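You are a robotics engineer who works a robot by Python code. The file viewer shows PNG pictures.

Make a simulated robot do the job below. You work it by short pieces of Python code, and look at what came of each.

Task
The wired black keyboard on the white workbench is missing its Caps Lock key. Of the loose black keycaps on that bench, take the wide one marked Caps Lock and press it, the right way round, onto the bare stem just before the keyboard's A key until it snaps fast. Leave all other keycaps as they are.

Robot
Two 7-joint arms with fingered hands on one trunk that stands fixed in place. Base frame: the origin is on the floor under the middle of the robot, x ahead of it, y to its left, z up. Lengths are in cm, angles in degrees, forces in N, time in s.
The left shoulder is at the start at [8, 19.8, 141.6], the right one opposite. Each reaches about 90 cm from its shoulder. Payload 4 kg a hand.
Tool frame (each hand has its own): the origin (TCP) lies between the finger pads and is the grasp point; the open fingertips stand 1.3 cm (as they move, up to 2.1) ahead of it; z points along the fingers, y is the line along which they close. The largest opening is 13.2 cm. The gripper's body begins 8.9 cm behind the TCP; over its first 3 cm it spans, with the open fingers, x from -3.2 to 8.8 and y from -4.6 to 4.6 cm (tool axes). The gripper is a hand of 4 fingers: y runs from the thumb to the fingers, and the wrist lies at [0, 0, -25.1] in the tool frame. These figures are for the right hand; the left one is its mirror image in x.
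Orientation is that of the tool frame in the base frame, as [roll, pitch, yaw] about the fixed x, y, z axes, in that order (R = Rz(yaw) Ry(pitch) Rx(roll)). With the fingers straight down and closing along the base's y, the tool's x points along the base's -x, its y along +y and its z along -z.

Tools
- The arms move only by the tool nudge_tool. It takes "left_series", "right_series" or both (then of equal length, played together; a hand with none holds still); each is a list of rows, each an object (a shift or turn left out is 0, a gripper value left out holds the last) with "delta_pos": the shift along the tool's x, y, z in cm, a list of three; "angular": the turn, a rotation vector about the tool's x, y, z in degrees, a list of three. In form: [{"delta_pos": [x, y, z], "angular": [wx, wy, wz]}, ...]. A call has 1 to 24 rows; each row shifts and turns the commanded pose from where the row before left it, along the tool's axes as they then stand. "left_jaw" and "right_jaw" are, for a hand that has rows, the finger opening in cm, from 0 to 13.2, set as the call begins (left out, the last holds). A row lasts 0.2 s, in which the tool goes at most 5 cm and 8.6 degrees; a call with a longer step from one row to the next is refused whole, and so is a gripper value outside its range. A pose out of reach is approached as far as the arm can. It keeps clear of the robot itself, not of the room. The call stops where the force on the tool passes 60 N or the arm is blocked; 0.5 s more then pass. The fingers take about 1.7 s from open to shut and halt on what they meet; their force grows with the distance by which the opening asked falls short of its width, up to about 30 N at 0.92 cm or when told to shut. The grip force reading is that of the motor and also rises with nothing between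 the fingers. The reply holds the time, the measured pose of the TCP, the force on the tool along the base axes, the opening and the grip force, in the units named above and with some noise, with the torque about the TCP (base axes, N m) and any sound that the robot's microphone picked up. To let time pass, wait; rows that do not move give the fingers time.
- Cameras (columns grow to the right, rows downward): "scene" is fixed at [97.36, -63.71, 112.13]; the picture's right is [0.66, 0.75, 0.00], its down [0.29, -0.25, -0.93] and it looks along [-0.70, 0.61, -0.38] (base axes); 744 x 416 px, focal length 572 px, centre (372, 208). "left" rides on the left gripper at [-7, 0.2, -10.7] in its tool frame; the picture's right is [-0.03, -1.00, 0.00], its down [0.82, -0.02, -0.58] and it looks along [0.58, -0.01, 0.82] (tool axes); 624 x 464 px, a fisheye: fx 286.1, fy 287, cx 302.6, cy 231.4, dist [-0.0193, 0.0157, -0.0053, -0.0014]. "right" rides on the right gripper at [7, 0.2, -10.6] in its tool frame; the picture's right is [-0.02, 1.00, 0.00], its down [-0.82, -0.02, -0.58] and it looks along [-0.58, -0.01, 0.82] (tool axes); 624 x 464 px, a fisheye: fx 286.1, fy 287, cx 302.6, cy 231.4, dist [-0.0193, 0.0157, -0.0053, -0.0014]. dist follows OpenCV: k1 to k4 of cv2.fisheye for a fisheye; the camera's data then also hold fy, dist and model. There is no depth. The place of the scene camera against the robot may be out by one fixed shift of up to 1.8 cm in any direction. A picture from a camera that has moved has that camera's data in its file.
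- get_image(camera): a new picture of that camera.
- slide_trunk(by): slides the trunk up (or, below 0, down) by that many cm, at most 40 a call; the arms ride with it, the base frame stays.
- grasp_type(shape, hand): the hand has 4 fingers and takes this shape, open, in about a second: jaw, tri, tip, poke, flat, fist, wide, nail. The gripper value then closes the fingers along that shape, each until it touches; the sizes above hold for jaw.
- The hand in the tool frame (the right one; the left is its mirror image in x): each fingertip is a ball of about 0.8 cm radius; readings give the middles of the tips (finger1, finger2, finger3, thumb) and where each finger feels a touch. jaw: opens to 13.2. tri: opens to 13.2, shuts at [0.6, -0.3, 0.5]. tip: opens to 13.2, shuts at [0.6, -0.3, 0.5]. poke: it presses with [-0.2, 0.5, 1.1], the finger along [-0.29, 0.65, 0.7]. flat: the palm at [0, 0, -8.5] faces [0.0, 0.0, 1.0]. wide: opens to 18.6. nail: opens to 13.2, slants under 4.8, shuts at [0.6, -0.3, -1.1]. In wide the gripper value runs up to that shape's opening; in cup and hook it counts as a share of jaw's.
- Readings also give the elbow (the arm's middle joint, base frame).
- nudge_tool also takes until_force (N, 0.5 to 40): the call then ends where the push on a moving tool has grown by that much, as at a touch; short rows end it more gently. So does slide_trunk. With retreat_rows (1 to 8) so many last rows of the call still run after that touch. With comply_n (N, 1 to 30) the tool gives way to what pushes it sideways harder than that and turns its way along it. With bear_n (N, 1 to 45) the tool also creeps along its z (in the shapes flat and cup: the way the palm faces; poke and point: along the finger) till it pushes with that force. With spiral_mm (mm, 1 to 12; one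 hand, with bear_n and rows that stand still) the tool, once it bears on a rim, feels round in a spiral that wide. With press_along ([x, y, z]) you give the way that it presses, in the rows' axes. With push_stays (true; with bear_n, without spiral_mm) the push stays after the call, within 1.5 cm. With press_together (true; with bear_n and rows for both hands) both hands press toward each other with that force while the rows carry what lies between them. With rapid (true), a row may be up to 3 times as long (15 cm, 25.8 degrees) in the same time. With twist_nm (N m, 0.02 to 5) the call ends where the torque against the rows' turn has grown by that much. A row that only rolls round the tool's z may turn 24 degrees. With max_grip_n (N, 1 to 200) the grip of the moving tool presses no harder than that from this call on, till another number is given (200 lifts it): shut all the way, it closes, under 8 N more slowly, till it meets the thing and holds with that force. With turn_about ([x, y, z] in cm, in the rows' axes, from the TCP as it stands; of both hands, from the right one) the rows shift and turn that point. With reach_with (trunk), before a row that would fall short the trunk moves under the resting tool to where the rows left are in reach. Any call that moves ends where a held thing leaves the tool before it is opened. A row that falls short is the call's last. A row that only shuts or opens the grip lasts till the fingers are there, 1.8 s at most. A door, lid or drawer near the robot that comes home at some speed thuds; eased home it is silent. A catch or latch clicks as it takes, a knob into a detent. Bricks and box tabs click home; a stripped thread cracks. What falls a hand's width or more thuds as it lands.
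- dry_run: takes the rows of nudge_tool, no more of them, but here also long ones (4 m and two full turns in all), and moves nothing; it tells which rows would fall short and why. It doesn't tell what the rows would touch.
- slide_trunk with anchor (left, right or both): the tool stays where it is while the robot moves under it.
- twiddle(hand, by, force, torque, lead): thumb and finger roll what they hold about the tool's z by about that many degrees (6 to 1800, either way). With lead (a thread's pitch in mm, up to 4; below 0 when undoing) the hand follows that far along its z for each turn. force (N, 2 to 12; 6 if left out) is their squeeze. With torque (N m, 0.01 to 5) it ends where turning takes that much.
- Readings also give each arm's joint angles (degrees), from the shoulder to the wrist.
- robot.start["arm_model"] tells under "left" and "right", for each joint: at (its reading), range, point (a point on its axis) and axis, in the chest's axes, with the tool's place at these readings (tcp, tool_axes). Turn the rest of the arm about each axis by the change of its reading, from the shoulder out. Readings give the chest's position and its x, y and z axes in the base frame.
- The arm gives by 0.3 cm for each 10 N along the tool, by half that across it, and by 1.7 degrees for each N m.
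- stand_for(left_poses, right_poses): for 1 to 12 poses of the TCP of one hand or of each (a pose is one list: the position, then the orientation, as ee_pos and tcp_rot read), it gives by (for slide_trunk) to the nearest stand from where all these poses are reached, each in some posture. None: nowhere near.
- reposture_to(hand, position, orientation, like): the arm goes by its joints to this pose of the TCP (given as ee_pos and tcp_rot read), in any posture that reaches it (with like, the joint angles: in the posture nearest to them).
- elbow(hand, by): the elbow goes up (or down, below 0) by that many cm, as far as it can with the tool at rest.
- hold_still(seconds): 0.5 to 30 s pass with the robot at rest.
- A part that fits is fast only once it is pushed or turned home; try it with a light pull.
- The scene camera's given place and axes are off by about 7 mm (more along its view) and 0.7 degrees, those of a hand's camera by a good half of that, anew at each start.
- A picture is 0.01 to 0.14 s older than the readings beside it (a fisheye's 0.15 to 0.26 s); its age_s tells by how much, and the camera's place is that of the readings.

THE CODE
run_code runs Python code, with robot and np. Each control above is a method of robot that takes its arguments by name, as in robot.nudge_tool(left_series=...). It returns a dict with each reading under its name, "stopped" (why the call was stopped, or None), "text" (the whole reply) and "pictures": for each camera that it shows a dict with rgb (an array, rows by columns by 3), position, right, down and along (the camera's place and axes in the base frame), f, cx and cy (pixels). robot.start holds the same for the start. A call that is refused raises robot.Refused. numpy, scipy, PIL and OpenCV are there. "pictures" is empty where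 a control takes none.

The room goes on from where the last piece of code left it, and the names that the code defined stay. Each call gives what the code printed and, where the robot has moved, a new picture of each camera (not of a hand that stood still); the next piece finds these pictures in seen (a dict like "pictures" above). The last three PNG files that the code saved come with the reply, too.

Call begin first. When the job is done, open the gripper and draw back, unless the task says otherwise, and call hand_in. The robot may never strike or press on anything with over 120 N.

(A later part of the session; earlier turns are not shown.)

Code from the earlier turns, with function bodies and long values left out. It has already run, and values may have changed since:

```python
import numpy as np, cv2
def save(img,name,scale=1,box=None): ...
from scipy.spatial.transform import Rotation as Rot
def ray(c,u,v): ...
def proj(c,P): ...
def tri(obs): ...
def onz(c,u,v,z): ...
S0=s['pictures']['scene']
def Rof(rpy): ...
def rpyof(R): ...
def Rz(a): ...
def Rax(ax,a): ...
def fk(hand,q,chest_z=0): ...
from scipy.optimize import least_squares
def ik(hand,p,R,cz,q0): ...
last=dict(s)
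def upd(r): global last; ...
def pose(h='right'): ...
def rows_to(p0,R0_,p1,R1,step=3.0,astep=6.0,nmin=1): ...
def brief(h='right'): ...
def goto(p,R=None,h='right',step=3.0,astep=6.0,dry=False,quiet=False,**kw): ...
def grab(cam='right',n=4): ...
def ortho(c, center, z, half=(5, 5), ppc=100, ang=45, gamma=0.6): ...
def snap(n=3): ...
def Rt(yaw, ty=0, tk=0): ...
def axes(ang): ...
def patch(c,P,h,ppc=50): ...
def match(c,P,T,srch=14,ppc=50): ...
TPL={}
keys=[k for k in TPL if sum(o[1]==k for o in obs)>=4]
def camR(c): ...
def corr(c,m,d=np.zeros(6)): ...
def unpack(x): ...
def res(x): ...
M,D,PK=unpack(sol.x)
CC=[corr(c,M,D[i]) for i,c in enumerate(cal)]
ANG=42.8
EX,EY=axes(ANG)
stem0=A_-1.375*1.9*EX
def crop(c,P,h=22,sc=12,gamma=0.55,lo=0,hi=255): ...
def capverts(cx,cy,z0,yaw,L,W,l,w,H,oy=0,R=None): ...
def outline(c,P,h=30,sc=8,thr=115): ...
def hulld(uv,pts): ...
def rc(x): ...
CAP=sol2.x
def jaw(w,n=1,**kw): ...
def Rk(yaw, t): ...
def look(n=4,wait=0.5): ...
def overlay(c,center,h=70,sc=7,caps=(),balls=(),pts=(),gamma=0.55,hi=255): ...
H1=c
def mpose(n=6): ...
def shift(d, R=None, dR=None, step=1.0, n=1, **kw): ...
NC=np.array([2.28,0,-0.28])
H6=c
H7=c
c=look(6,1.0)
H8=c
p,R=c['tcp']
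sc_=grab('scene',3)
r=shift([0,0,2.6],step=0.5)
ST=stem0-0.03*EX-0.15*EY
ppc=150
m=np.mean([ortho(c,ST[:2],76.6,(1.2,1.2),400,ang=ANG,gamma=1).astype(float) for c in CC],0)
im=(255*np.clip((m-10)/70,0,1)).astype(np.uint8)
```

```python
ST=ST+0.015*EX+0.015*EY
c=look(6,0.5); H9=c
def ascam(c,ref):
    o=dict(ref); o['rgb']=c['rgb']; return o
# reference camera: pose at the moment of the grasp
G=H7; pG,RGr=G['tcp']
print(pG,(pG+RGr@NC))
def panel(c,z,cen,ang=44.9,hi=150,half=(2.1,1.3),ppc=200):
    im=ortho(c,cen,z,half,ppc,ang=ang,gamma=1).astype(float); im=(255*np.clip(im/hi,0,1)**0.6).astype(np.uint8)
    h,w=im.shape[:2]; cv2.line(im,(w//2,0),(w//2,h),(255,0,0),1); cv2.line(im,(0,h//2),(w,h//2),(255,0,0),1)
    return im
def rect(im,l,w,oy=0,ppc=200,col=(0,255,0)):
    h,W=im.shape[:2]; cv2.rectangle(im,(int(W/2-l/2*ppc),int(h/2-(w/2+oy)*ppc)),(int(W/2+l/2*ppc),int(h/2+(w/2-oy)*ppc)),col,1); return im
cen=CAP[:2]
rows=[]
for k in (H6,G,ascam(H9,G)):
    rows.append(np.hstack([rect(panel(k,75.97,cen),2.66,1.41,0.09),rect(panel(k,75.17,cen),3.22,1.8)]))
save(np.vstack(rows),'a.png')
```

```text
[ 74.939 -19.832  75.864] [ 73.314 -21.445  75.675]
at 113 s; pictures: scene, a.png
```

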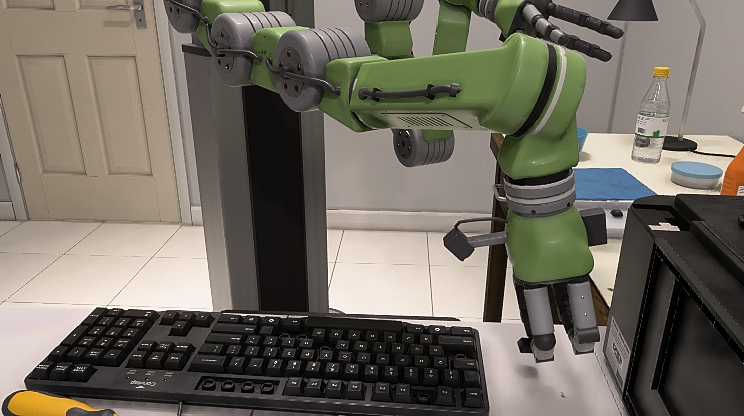

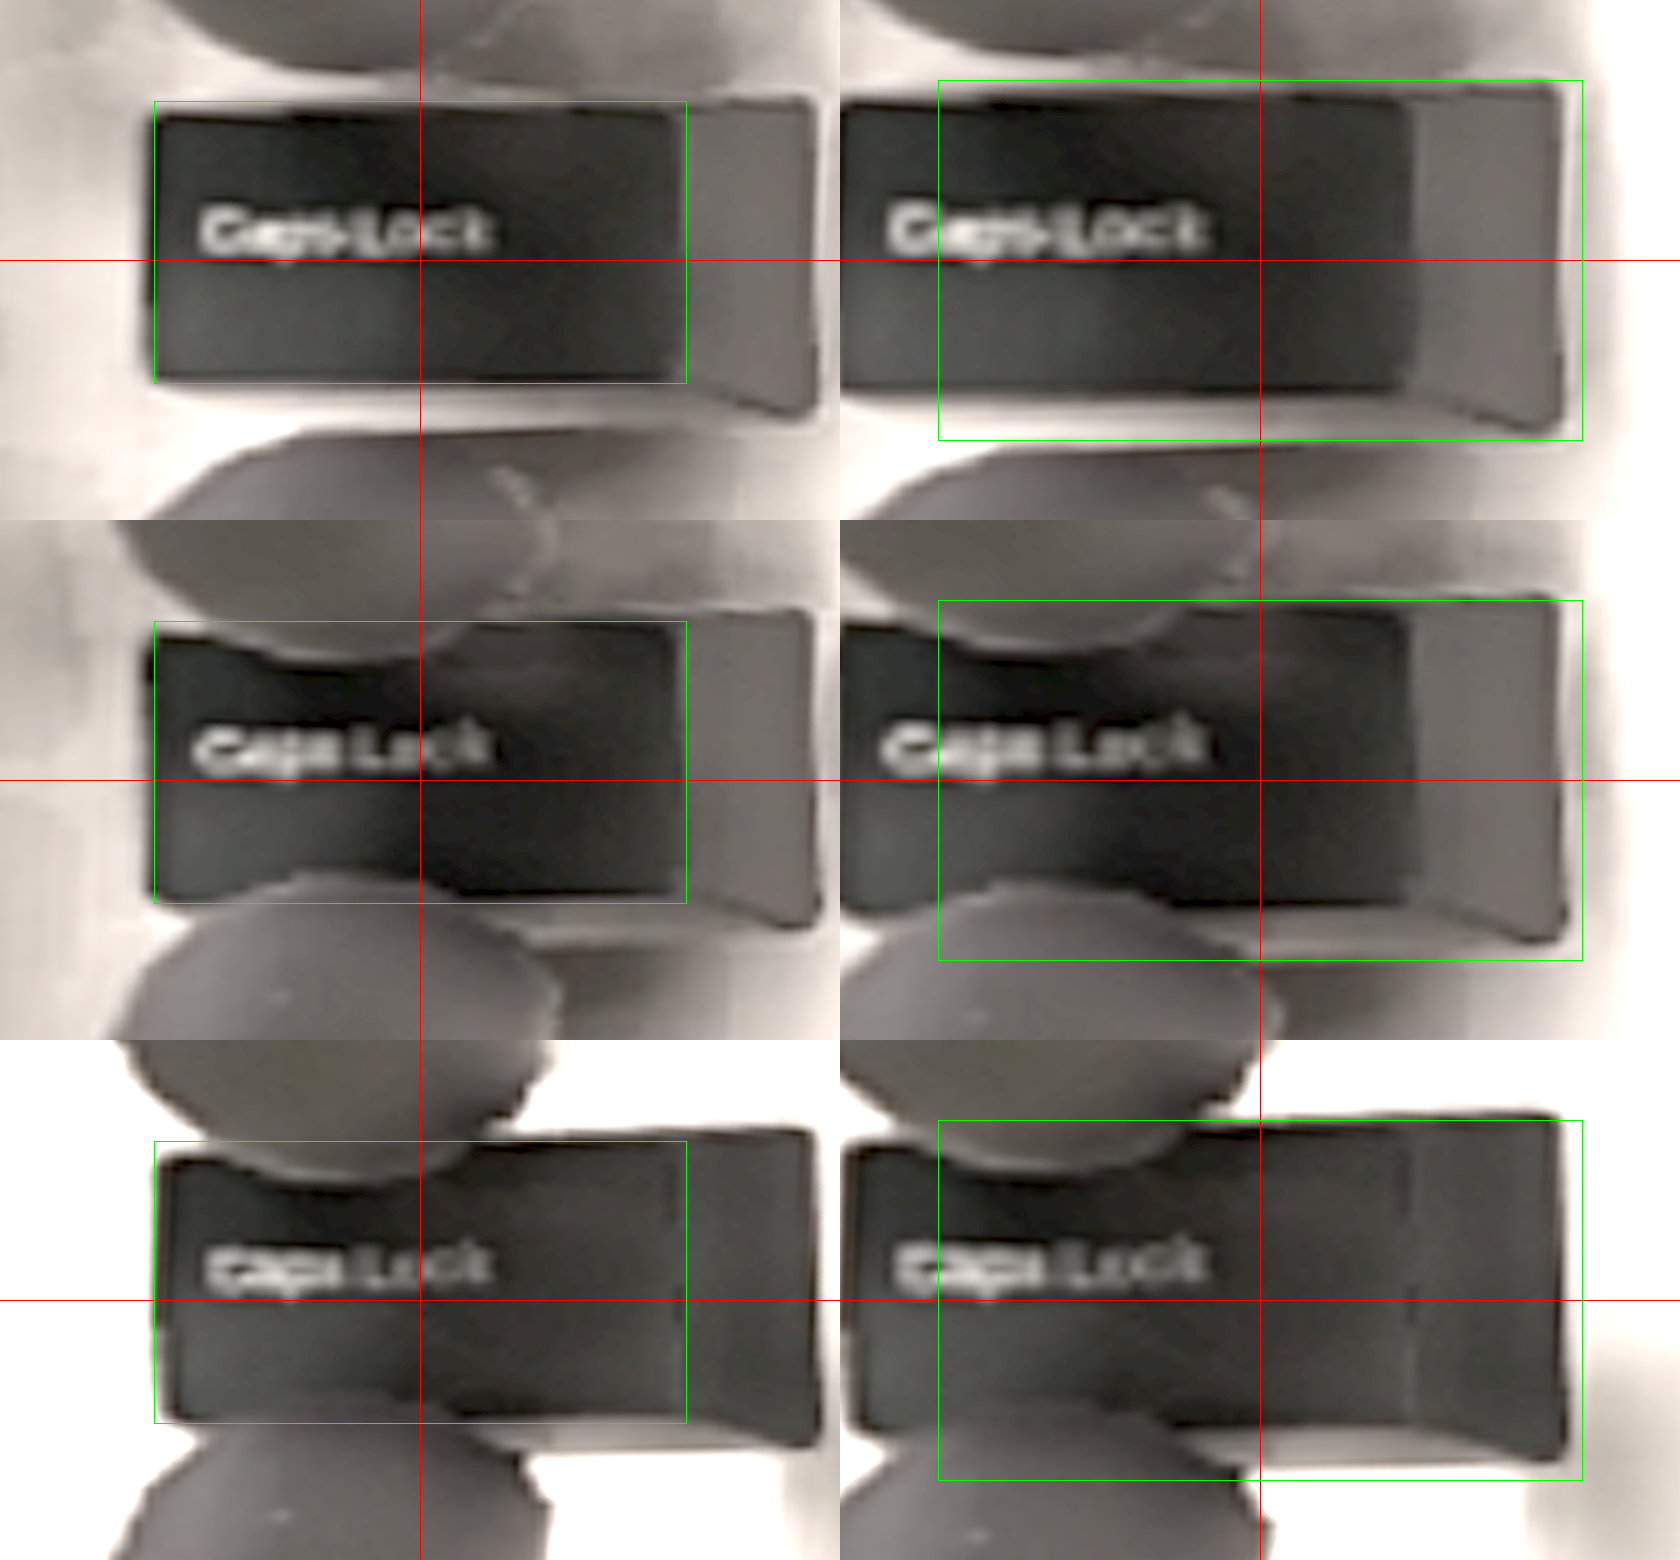

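```python
ex_,ey_=axes(44.9)
capT=RGr.T@(np.array([*CAP[:2],75.97])-0.02*ex_-pG)   # centre of the cap at its top, tool frame
e1,e2=axes(46.2); capR=RGr.T@np.array([e1,e2,[0,0,1]]).T
print(capT)
RK=np.array([EX,EY,[0,0,1]]).T
RP=RK@capR.T; print(rpyof(RP))
p,R=mpose()
tg=np.array([ST[0],ST[1],79.6])-RP@capT
r=shift(tg-p,dR=RP@R.T,step=0.7,until_force=3)
print(last['right_joint angles'],last['chest position'])
def localize(c,keys_=None,verbose=True):
    ob=[]
    for k in (keys_ or keys):
        if k=='speck': continue
        m=match(c,PK[k],TPL[k],srch=16)
        if m and m[1]>0.75: ob.append((k,m[0],m[1]))
    def cam(d):
        p,R=c['tcp']; Q=Rot.from_rotvec(np.radians(d[3:])).as_matrix(); o=dict(c)
        o['position']=p+d[:3]+Q@(c['position']-p)
        for a in('right','down','along'): o[a]=Q@c[a]
        o['tcp']=(p+d[:3],Q@R); return o
    f=lambda d:np.r_[np.concatenate([(proj(cam(d),PK[k])-uv)/0.25 for k,uv,_ in ob]),d[:3]/0.15,d[3:]/0.25]
    so=least_squares(f,np.zeros(6),loss='soft_l1')
    if verbose: print('loc',[k for k,_,_ in ob],so.x,'rms',round(np.sqrt(np.mean(so.fun[:-6]**2))*0.25,2))
    return cam(so.x)
def report(c):
    p,R=c['tcp']; d=p+R@capT-[ST[0],ST[1],0]
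    e=Rot.from_matrix(RK.T@R@capR).as_rotvec(degrees=True)
    print('cap vs stem (right,back,top z)',RK.T@d,'turn',e,'nail z',(p+R@NC)[2]); return RK.T@d,e
def held(c):
    p,R=c['tcp']; Q=R@capR; b=p+R@capT-0.8*Q[:,2]
    return capverts(b[0],b[1],b[2],0,3.12,1.76,2.66,1.41,0.8,0.09,R=Q)
c=localize(look(6,0.7)); report(c); K1=c
save(overlay(c,c['tcp'][0]+c['tcp'][1]@[3,0,0.5],100,6,caps=[held(c)],pts=[ST,PK['A'],PK['Q'],PK['X']],hi=170),'a.png')
```

```text
[ 1.893  0.004 -0.501]
[-179.952   11.715 -138.611]
right t 113.9 pos [74.27, -20.29, 79.4] rot [179.9, 11.8, -135.6] F [-1.0, -0.4, 1.0] M [0.0, -0.02, 0.0] open 0.04 grip 2.9 stop stopped in row 3 (right hand): the held thing left the tool; the commanded pose is now the measured one
[3.8, 61.0, 13.8, 27.8, 150.2, 116.0, 4.5] [0.34, 0.01, 110.32]
loc ['Ctrl'] [ 0.067 -0.119  0.009 -0.012 -0.004  0.038] rms 0.01
cap vs stem (right,back,top z) [-6.094  0.532 79.548] turn [-0.144  0.147  3.022] nail z 79.25250695649295
at 115 s; pictures: scene, right, a.png
```

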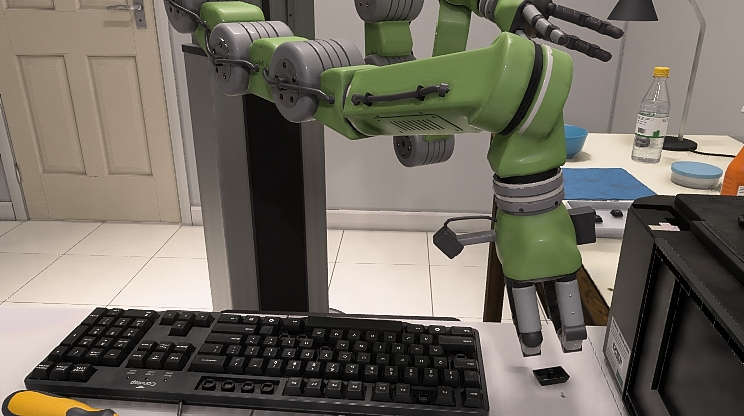

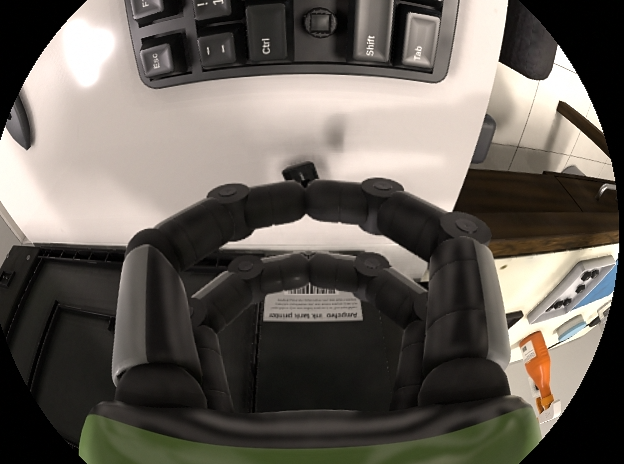

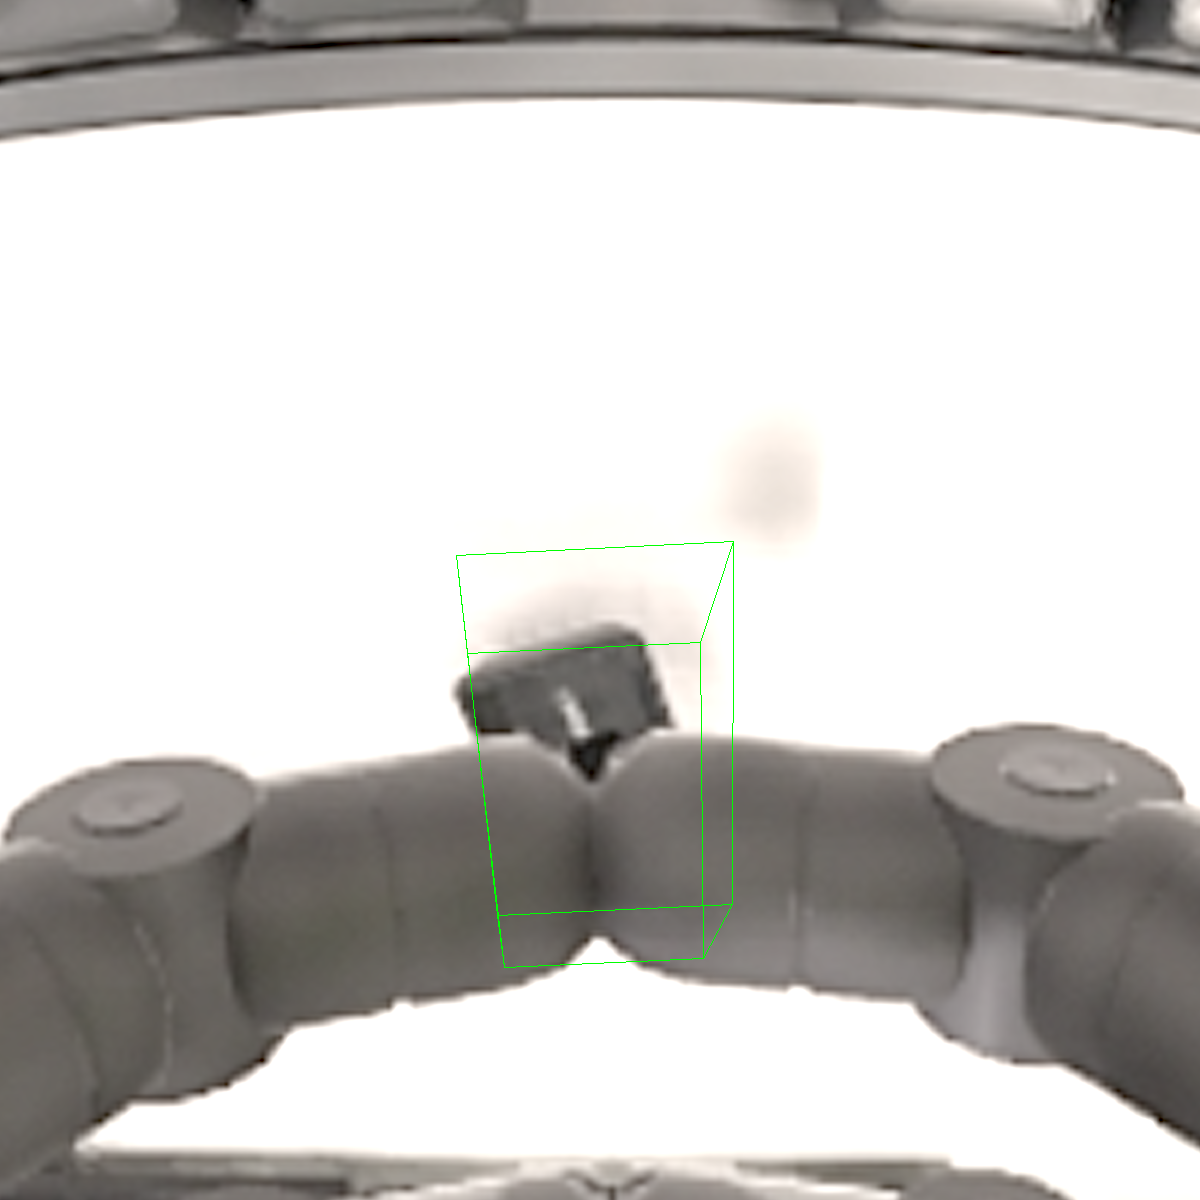

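```python
jaw(4.5,5)
c=look(6,0.6); U1=c; p,R=c['tcp']
g=onz(c,303,180,75.5); print(g)
save(crop(c,g,45,12,0.5)[0],'a.png')
sc_=grab('scene',4); save(255*(sc_['rgb'][340:405,510:610]/255)**0.55,'b.png',12)
```

```text
[ 74.546 -19.992  75.5  ]
at 117 s; pictures: scene, right, a.png, b.png
```

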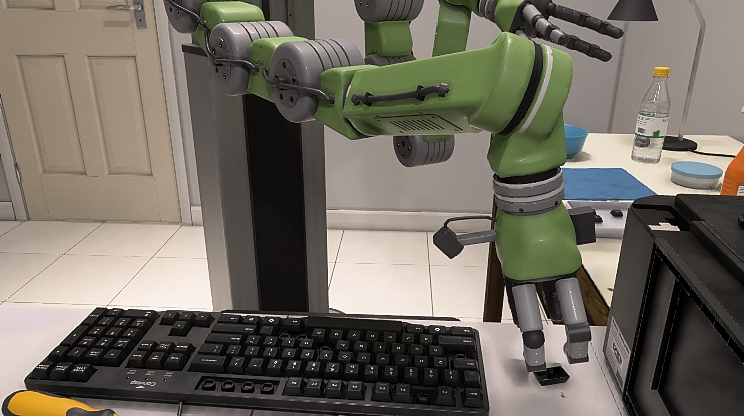

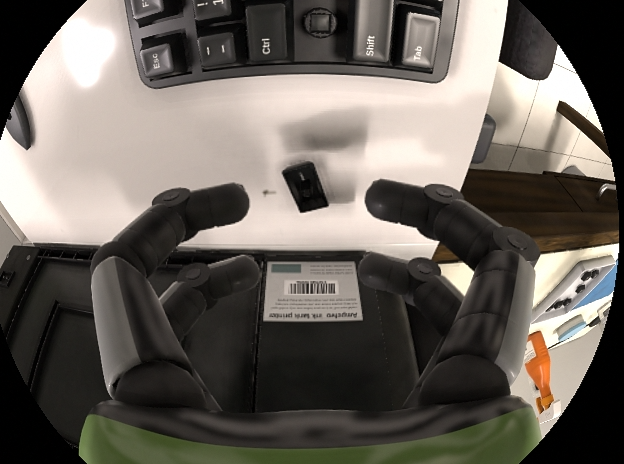

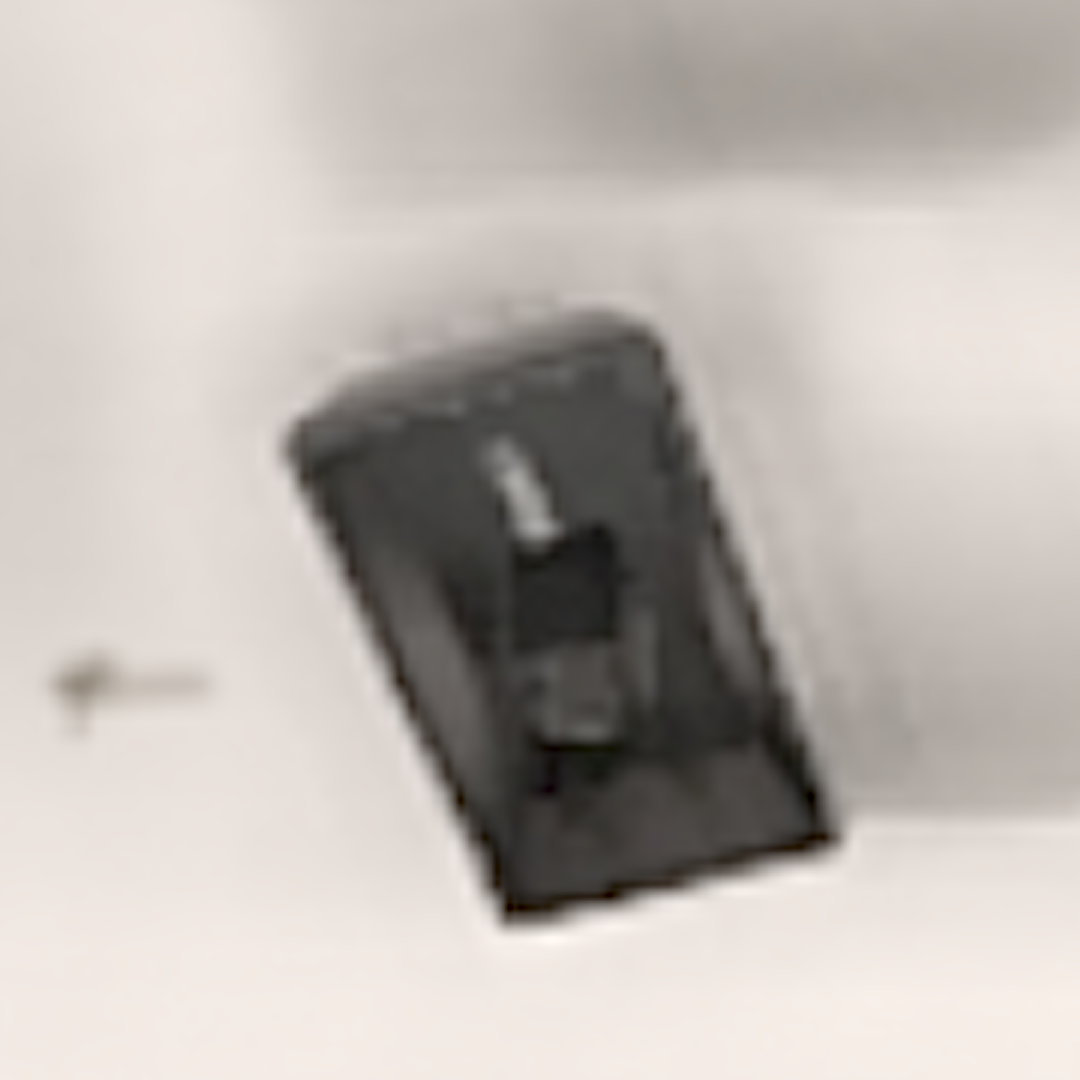

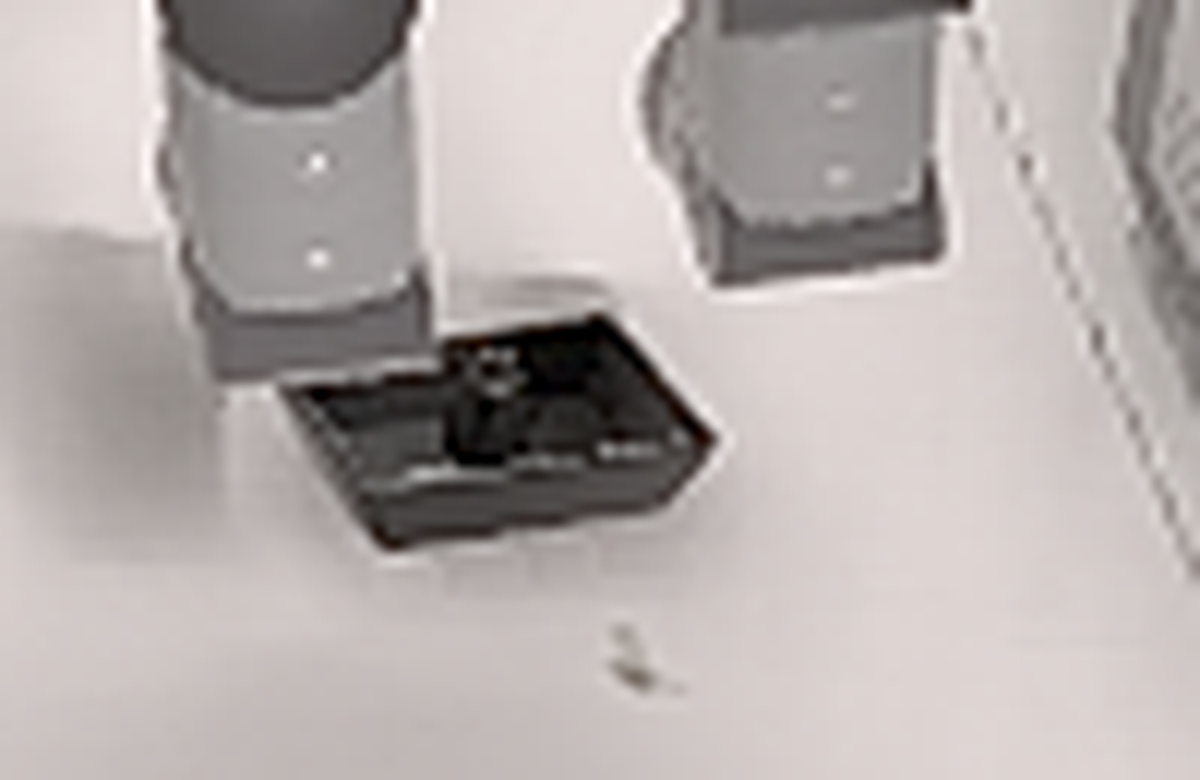

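```python
_,(u0,v0,sc)=crop(U1,g,45,12,0.5)
Q=np.array([onz(U1,u0+a/sc,v0+b/sc,75.78) for a,b in [(283,445),(658,335),(842,842),(508,925)]])
UC=Q.mean(0); d=(Q[2]+Q[3]-Q[0]-Q[1])/2; UY=np.degrees(np.arctan2(d[1],d[0]))
print(Q,UC,UY,np.linalg.norm(d),np.linalg.norm(Q[1]-Q[0]),np.linalg.norm(Q[2]-Q[3]))
def uv_(P): return np.array([(P-ST)@EX,(P-ST)@EY,P[2]])
def W(u,v,z): 
    P=ST+u*EX+v*EY; P[2]=z; return P
print('cap uv',uv_(UC))
for px in [(270,254),(330,256),(400,252)]: print('printer foot',uv_(onz(U1,*px,75.0)))
for px in [(470,100),(462,160),(490,20)]: print('table edge',uv_(onz(U1,*px,75.0)))
for px in [(320,72),(250,72),(400,77)]: print('kb edge',[uv_(onz(U1,*px,z)) for z in (76.5,76.8)])
rows=[]
for z in (76.3,76.5,76.7,76.9):
    m=np.mean([ortho(c,W(-1.5,0,0)[:2],z,(1.5,2.5),120,ang=ANG,gamma=1).astype(float) for c in CC+[H1,U1]],0)
    m=(255*np.clip(m/255,0,1)**0.5).astype(np.uint8); cv2.putText(m,str(z),(5,20),0,0.7,(255,0,0),2); cv2.drawMarker(m,(180,300),(255,0,0),0,10); rows.append(m)
save(np.hstack(rows),'a.png')
save(255*(S0['rgb'][310:416,430:560]/255)**0.5,'b.png',9)
```

```text
[[ 74.763 -21.337  75.78 ]
 [ 73.236 -20.515  75.78 ]
 [ 74.746 -17.809  75.78 ]
 [ 76.249 -18.64   75.78 ]] [ 74.749 -19.575  75.78 ] 60.98962698775777 3.089884216861343 1.7344455884328627 1.7178390877233698
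cap uv [-8.962  0.346 75.78 ]
printer foot [-15.662   2.977  75.   ]
printer foot [-15.974  -1.516  75.   ]
printer foot [-15.678  -7.009  75.   ]
table edge [-3.185 -8.32  75.   ]
table edge [-7.06  -9.075 75.   ]
table edge [ 1.422 -8.43  75.   ]
kb edge [array([-2.171, -0.171, 76.5  ]), array([-2.09, -0.15, 76.8 ])]
kb edge [array([-2.087,  2.67 , 76.5  ]), array([-2.008,  2.618, 76.8  ])]
kb edge [array([-2.15 , -3.565, 76.5  ]), array([-2.069, -3.456, 76.8  ])]
at 117 s; pictures: a.png, b.png
```

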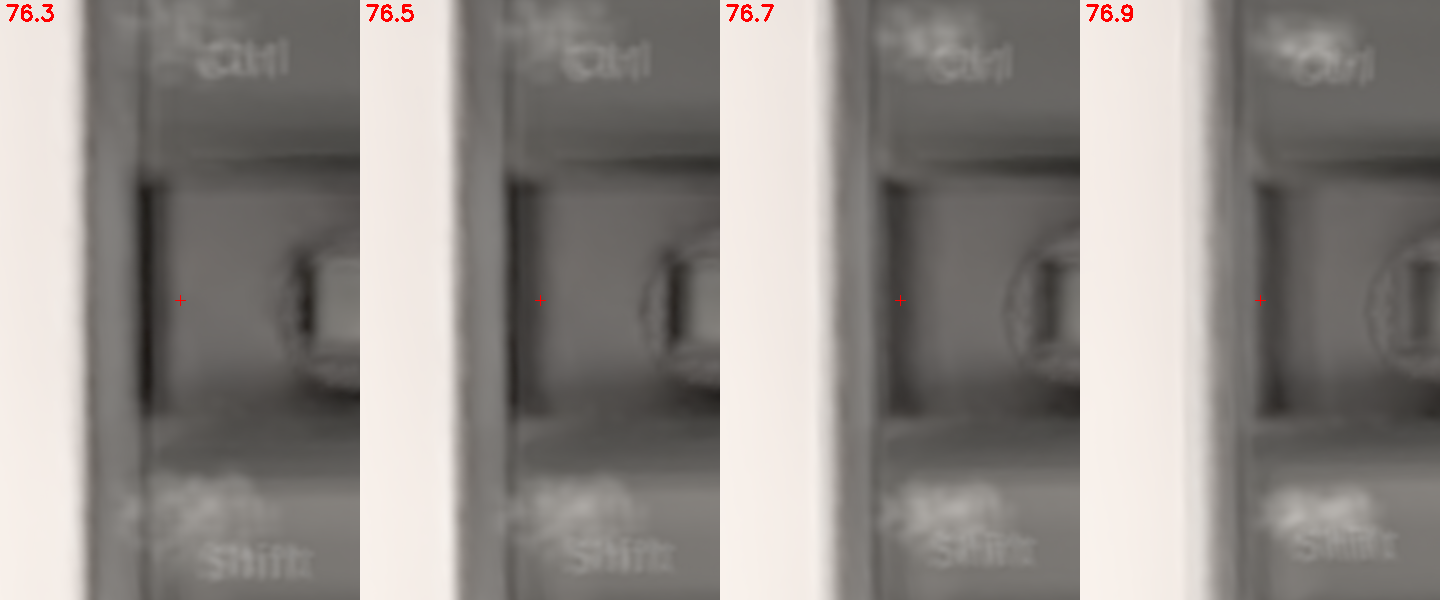

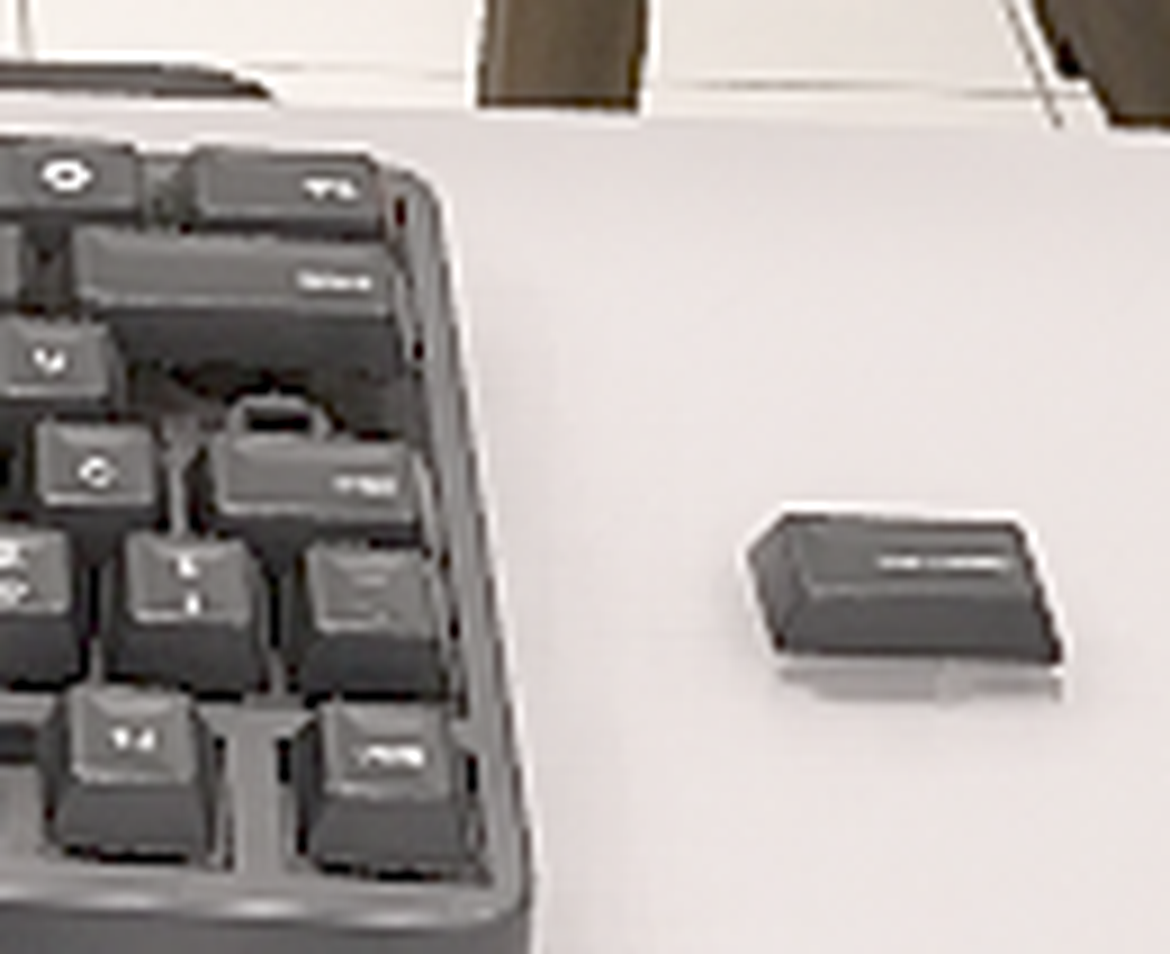

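```python
BC=np.array([1.8,0,-1.1])
Rg=Rk(56,18)
e1,_=axes(UY)
Pg=UC+0.2*e1; Pg[2]=76.0
q,e=ik('right',Pg-Rg@BC,Rg,110.3,last['right_joint angles']); print(q.round(1),e)
jaw(2.8,5)
p,R=mpose()
r=shift(Pg+[0,0,2.2]-Rg@BC-p,dR=Rg@R.T,step=0.7,until_force=3)
c=look(6,0.6); p,R=c['tcp']; print(p+R@BC,rpyof(R),last['right_joint angles'])
def upverts(C,yaw):
    e1,e2=axes(yaw); Q=np.array([-e1,e2,[0,0,-1]]).T
    return capverts(C[0],C[1],75.78,0,3.12,1.76,2.66,1.41,0.8,0.09,R=Q)
save(overlay(c,p+R@[2.5,0,0],70,8,caps=[upverts(UC,UY)],pts=[p+R@BC*1,np.array([*(p+R@BC)[:2],75.78])]),'a.png')
```

```text
[  3.9  72.1 -12.1  35.9 162.  104.2  -2.1] 0.49902453163186167
right t 120.2 pos [75.83, -17.94, 77.64] rot [-179.7, 18.1, -124.0] F [0.6, -0.4, 0.3] M [0.04, 0.0, 0.0] open 2.74 grip 0.0 stop None
[ 74.576 -19.943  78.217] [-179.537   18.041 -124.013] [4.3, 66.8, 5.0, 24.8, 162.2, 105.4, -3.0]
at 121 s; pictures: scene, right, a.png
```

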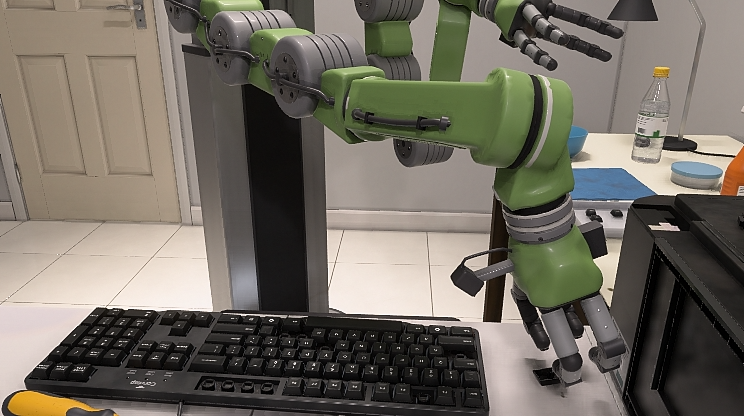

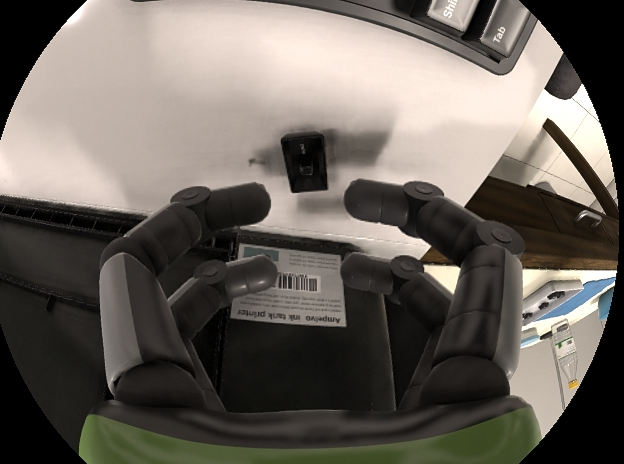

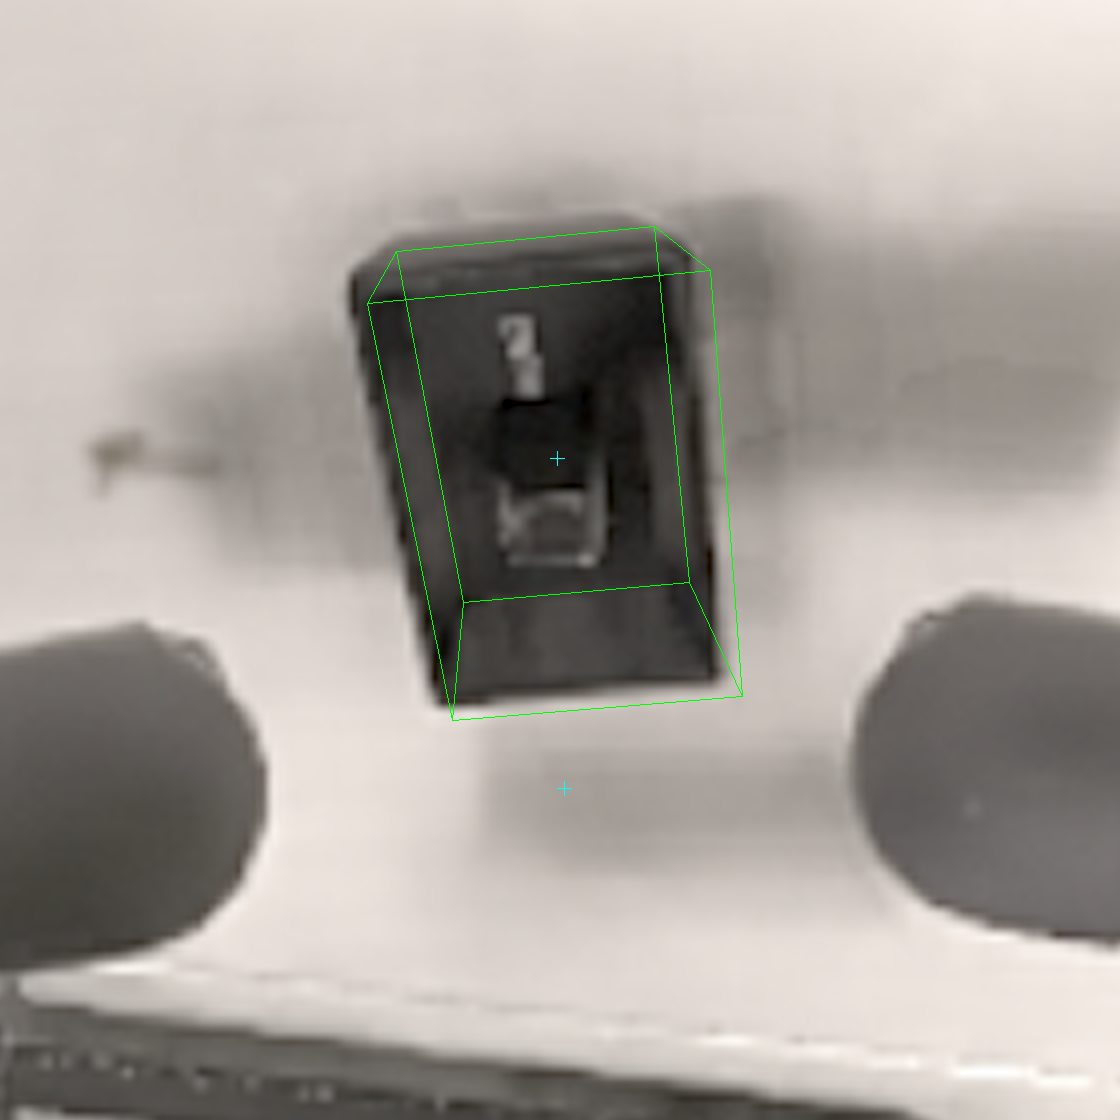

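```python
shift(-0.08*R[:,1])
r=upd(robot.slide_trunk(by=-1.6,until_force=2)); brief()
c=look(8,0.5); p,R=c['tcp']; print(p+R@BC,rpyof(R),last['right_joint angles'],last['chest position'])
r=upd(robot.slide_trunk(by=-float((p+R@BC)[2]-76.0),until_force=1.5)); brief(); print(last.get('right_touch') if 'right_touch' in r else None)
c=look(8,0.5); p,R=c['tcp']; print(p+R@BC,rpyof(R),last['right_joint angles'],last['chest position'])
save(overlay(c,p+R@[2,0,0],70,8,caps=[upverts(UC,UY)],pts=[p+R@BC*1]),'a.png')
```

```text
right t 121.5 pos [76.06, -18.13, 77.77] rot [-179.7, 18.1, -124.0] F [0.4, -0.8, -0.8] M [0.0, 0.04, 0.01] open 2.74 grip 0.0 stop None
right t 123.3 pos [76.06, -18.19, 76.14] rot [-179.7, 18.1, -124.0] F [-1.0, 0.9, 0.1] M [-0.01, 0.02, 0.0] open 2.74 grip 0.0 stop None
[ 74.872 -19.941  76.692] [-179.53    18.081 -124.031] [4.3, 68.5, 3.7, 22.9, 163.1, 103.5, -2.5] [0.37, -0.07, 108.96]
right t 124.9 pos [76.04, -18.23, 75.33] rot [-179.7, 18.1, -124.0] F [0.3, 0.0, 0.3] M [0.0, 0.0, 0.01] open 2.73 grip 0.1 stop None
[[2.26, 1.8, -0.27], None, None, None]
[ 74.757 -19.865  75.997] [-179.677   18.116 -124.053] [4.3, 68.1, 4.2, 23.0, 163.0, 103.8, -2.6] [0.32, -0.06, 108.18]
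at 125 s; pictures: scene, right, left, a.png
```

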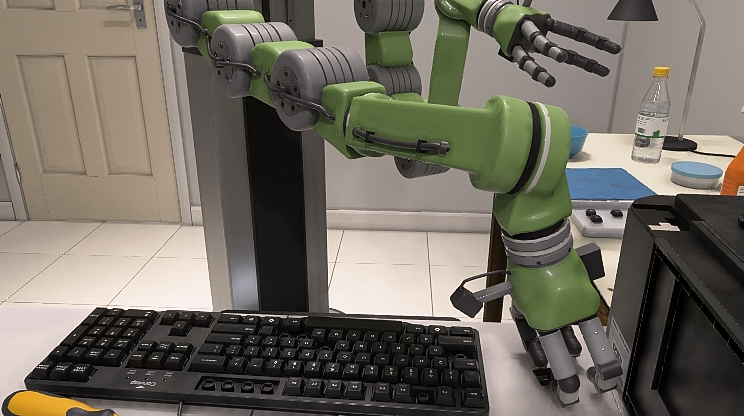

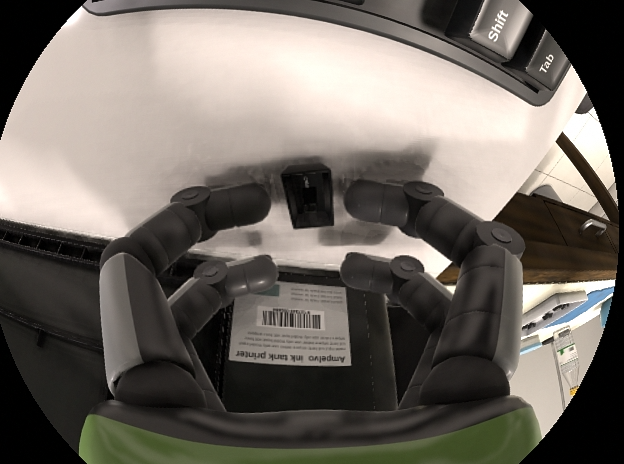

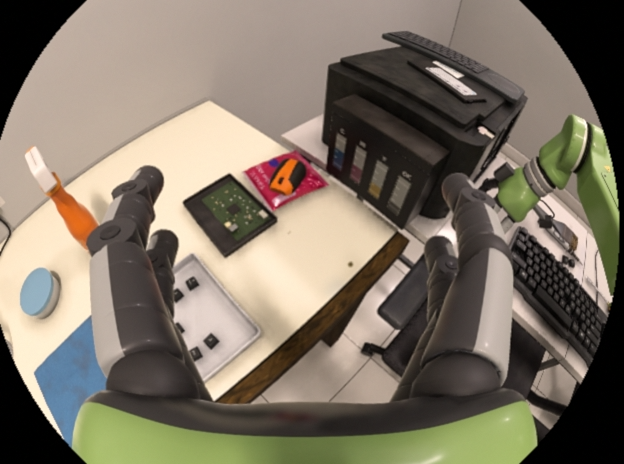

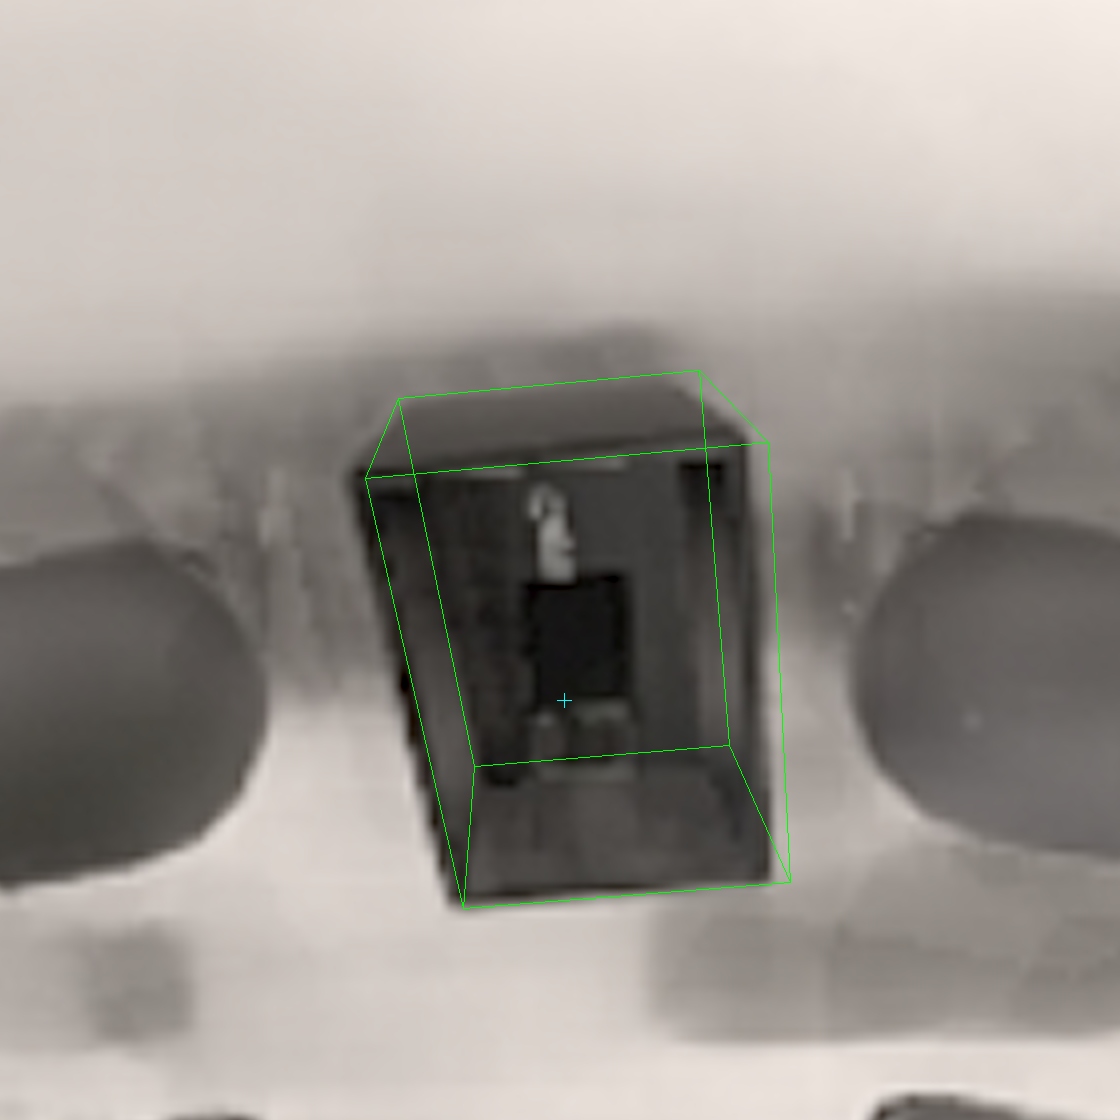

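```python
def touch(r): return r.get('right_touch')
r=jaw(0.0,6,max_grip_n=2); print(last['right_fingertips'],touch(r),last['right_opening'],last['right_grip_force'])
G1=look(3,0.5)
r=shift([0,0,0.45],step=0.15); print(touch(r))
G2=look(3,0.5)
def hc(k,h=55,sc=8,hi=255): return crop(k,k['tcp'][0]+k['tcp'][1]@[1.8,0,-0.7],h,sc,0.5,0,hi)[0]
save(np.hstack([hc(G1),hc(G2)]),'a.png')
```

```text
[[1.83, 1.47, -1.1], [-1.77, 0.65, -1.14], [-1.85, -0.7, -1.06], [1.74, -1.62, -1.1]] [[1.8, 0.88, -0.85], None, None, [1.92, -0.94, -0.9]] 0.72 2.1
right t 129.1 pos [76.14, -18.22, 75.91] rot [-179.7, 18.0, -124.1] F [0.4, -0.7, -0.8] M [0.02, 0.01, 0.03] open 0.71 grip 2.6 stop None
[[1.86, 0.86, -0.95], None, None, [1.89, -0.99, -0.89]]
at 130 s; pictures: scene, right, a.png
```

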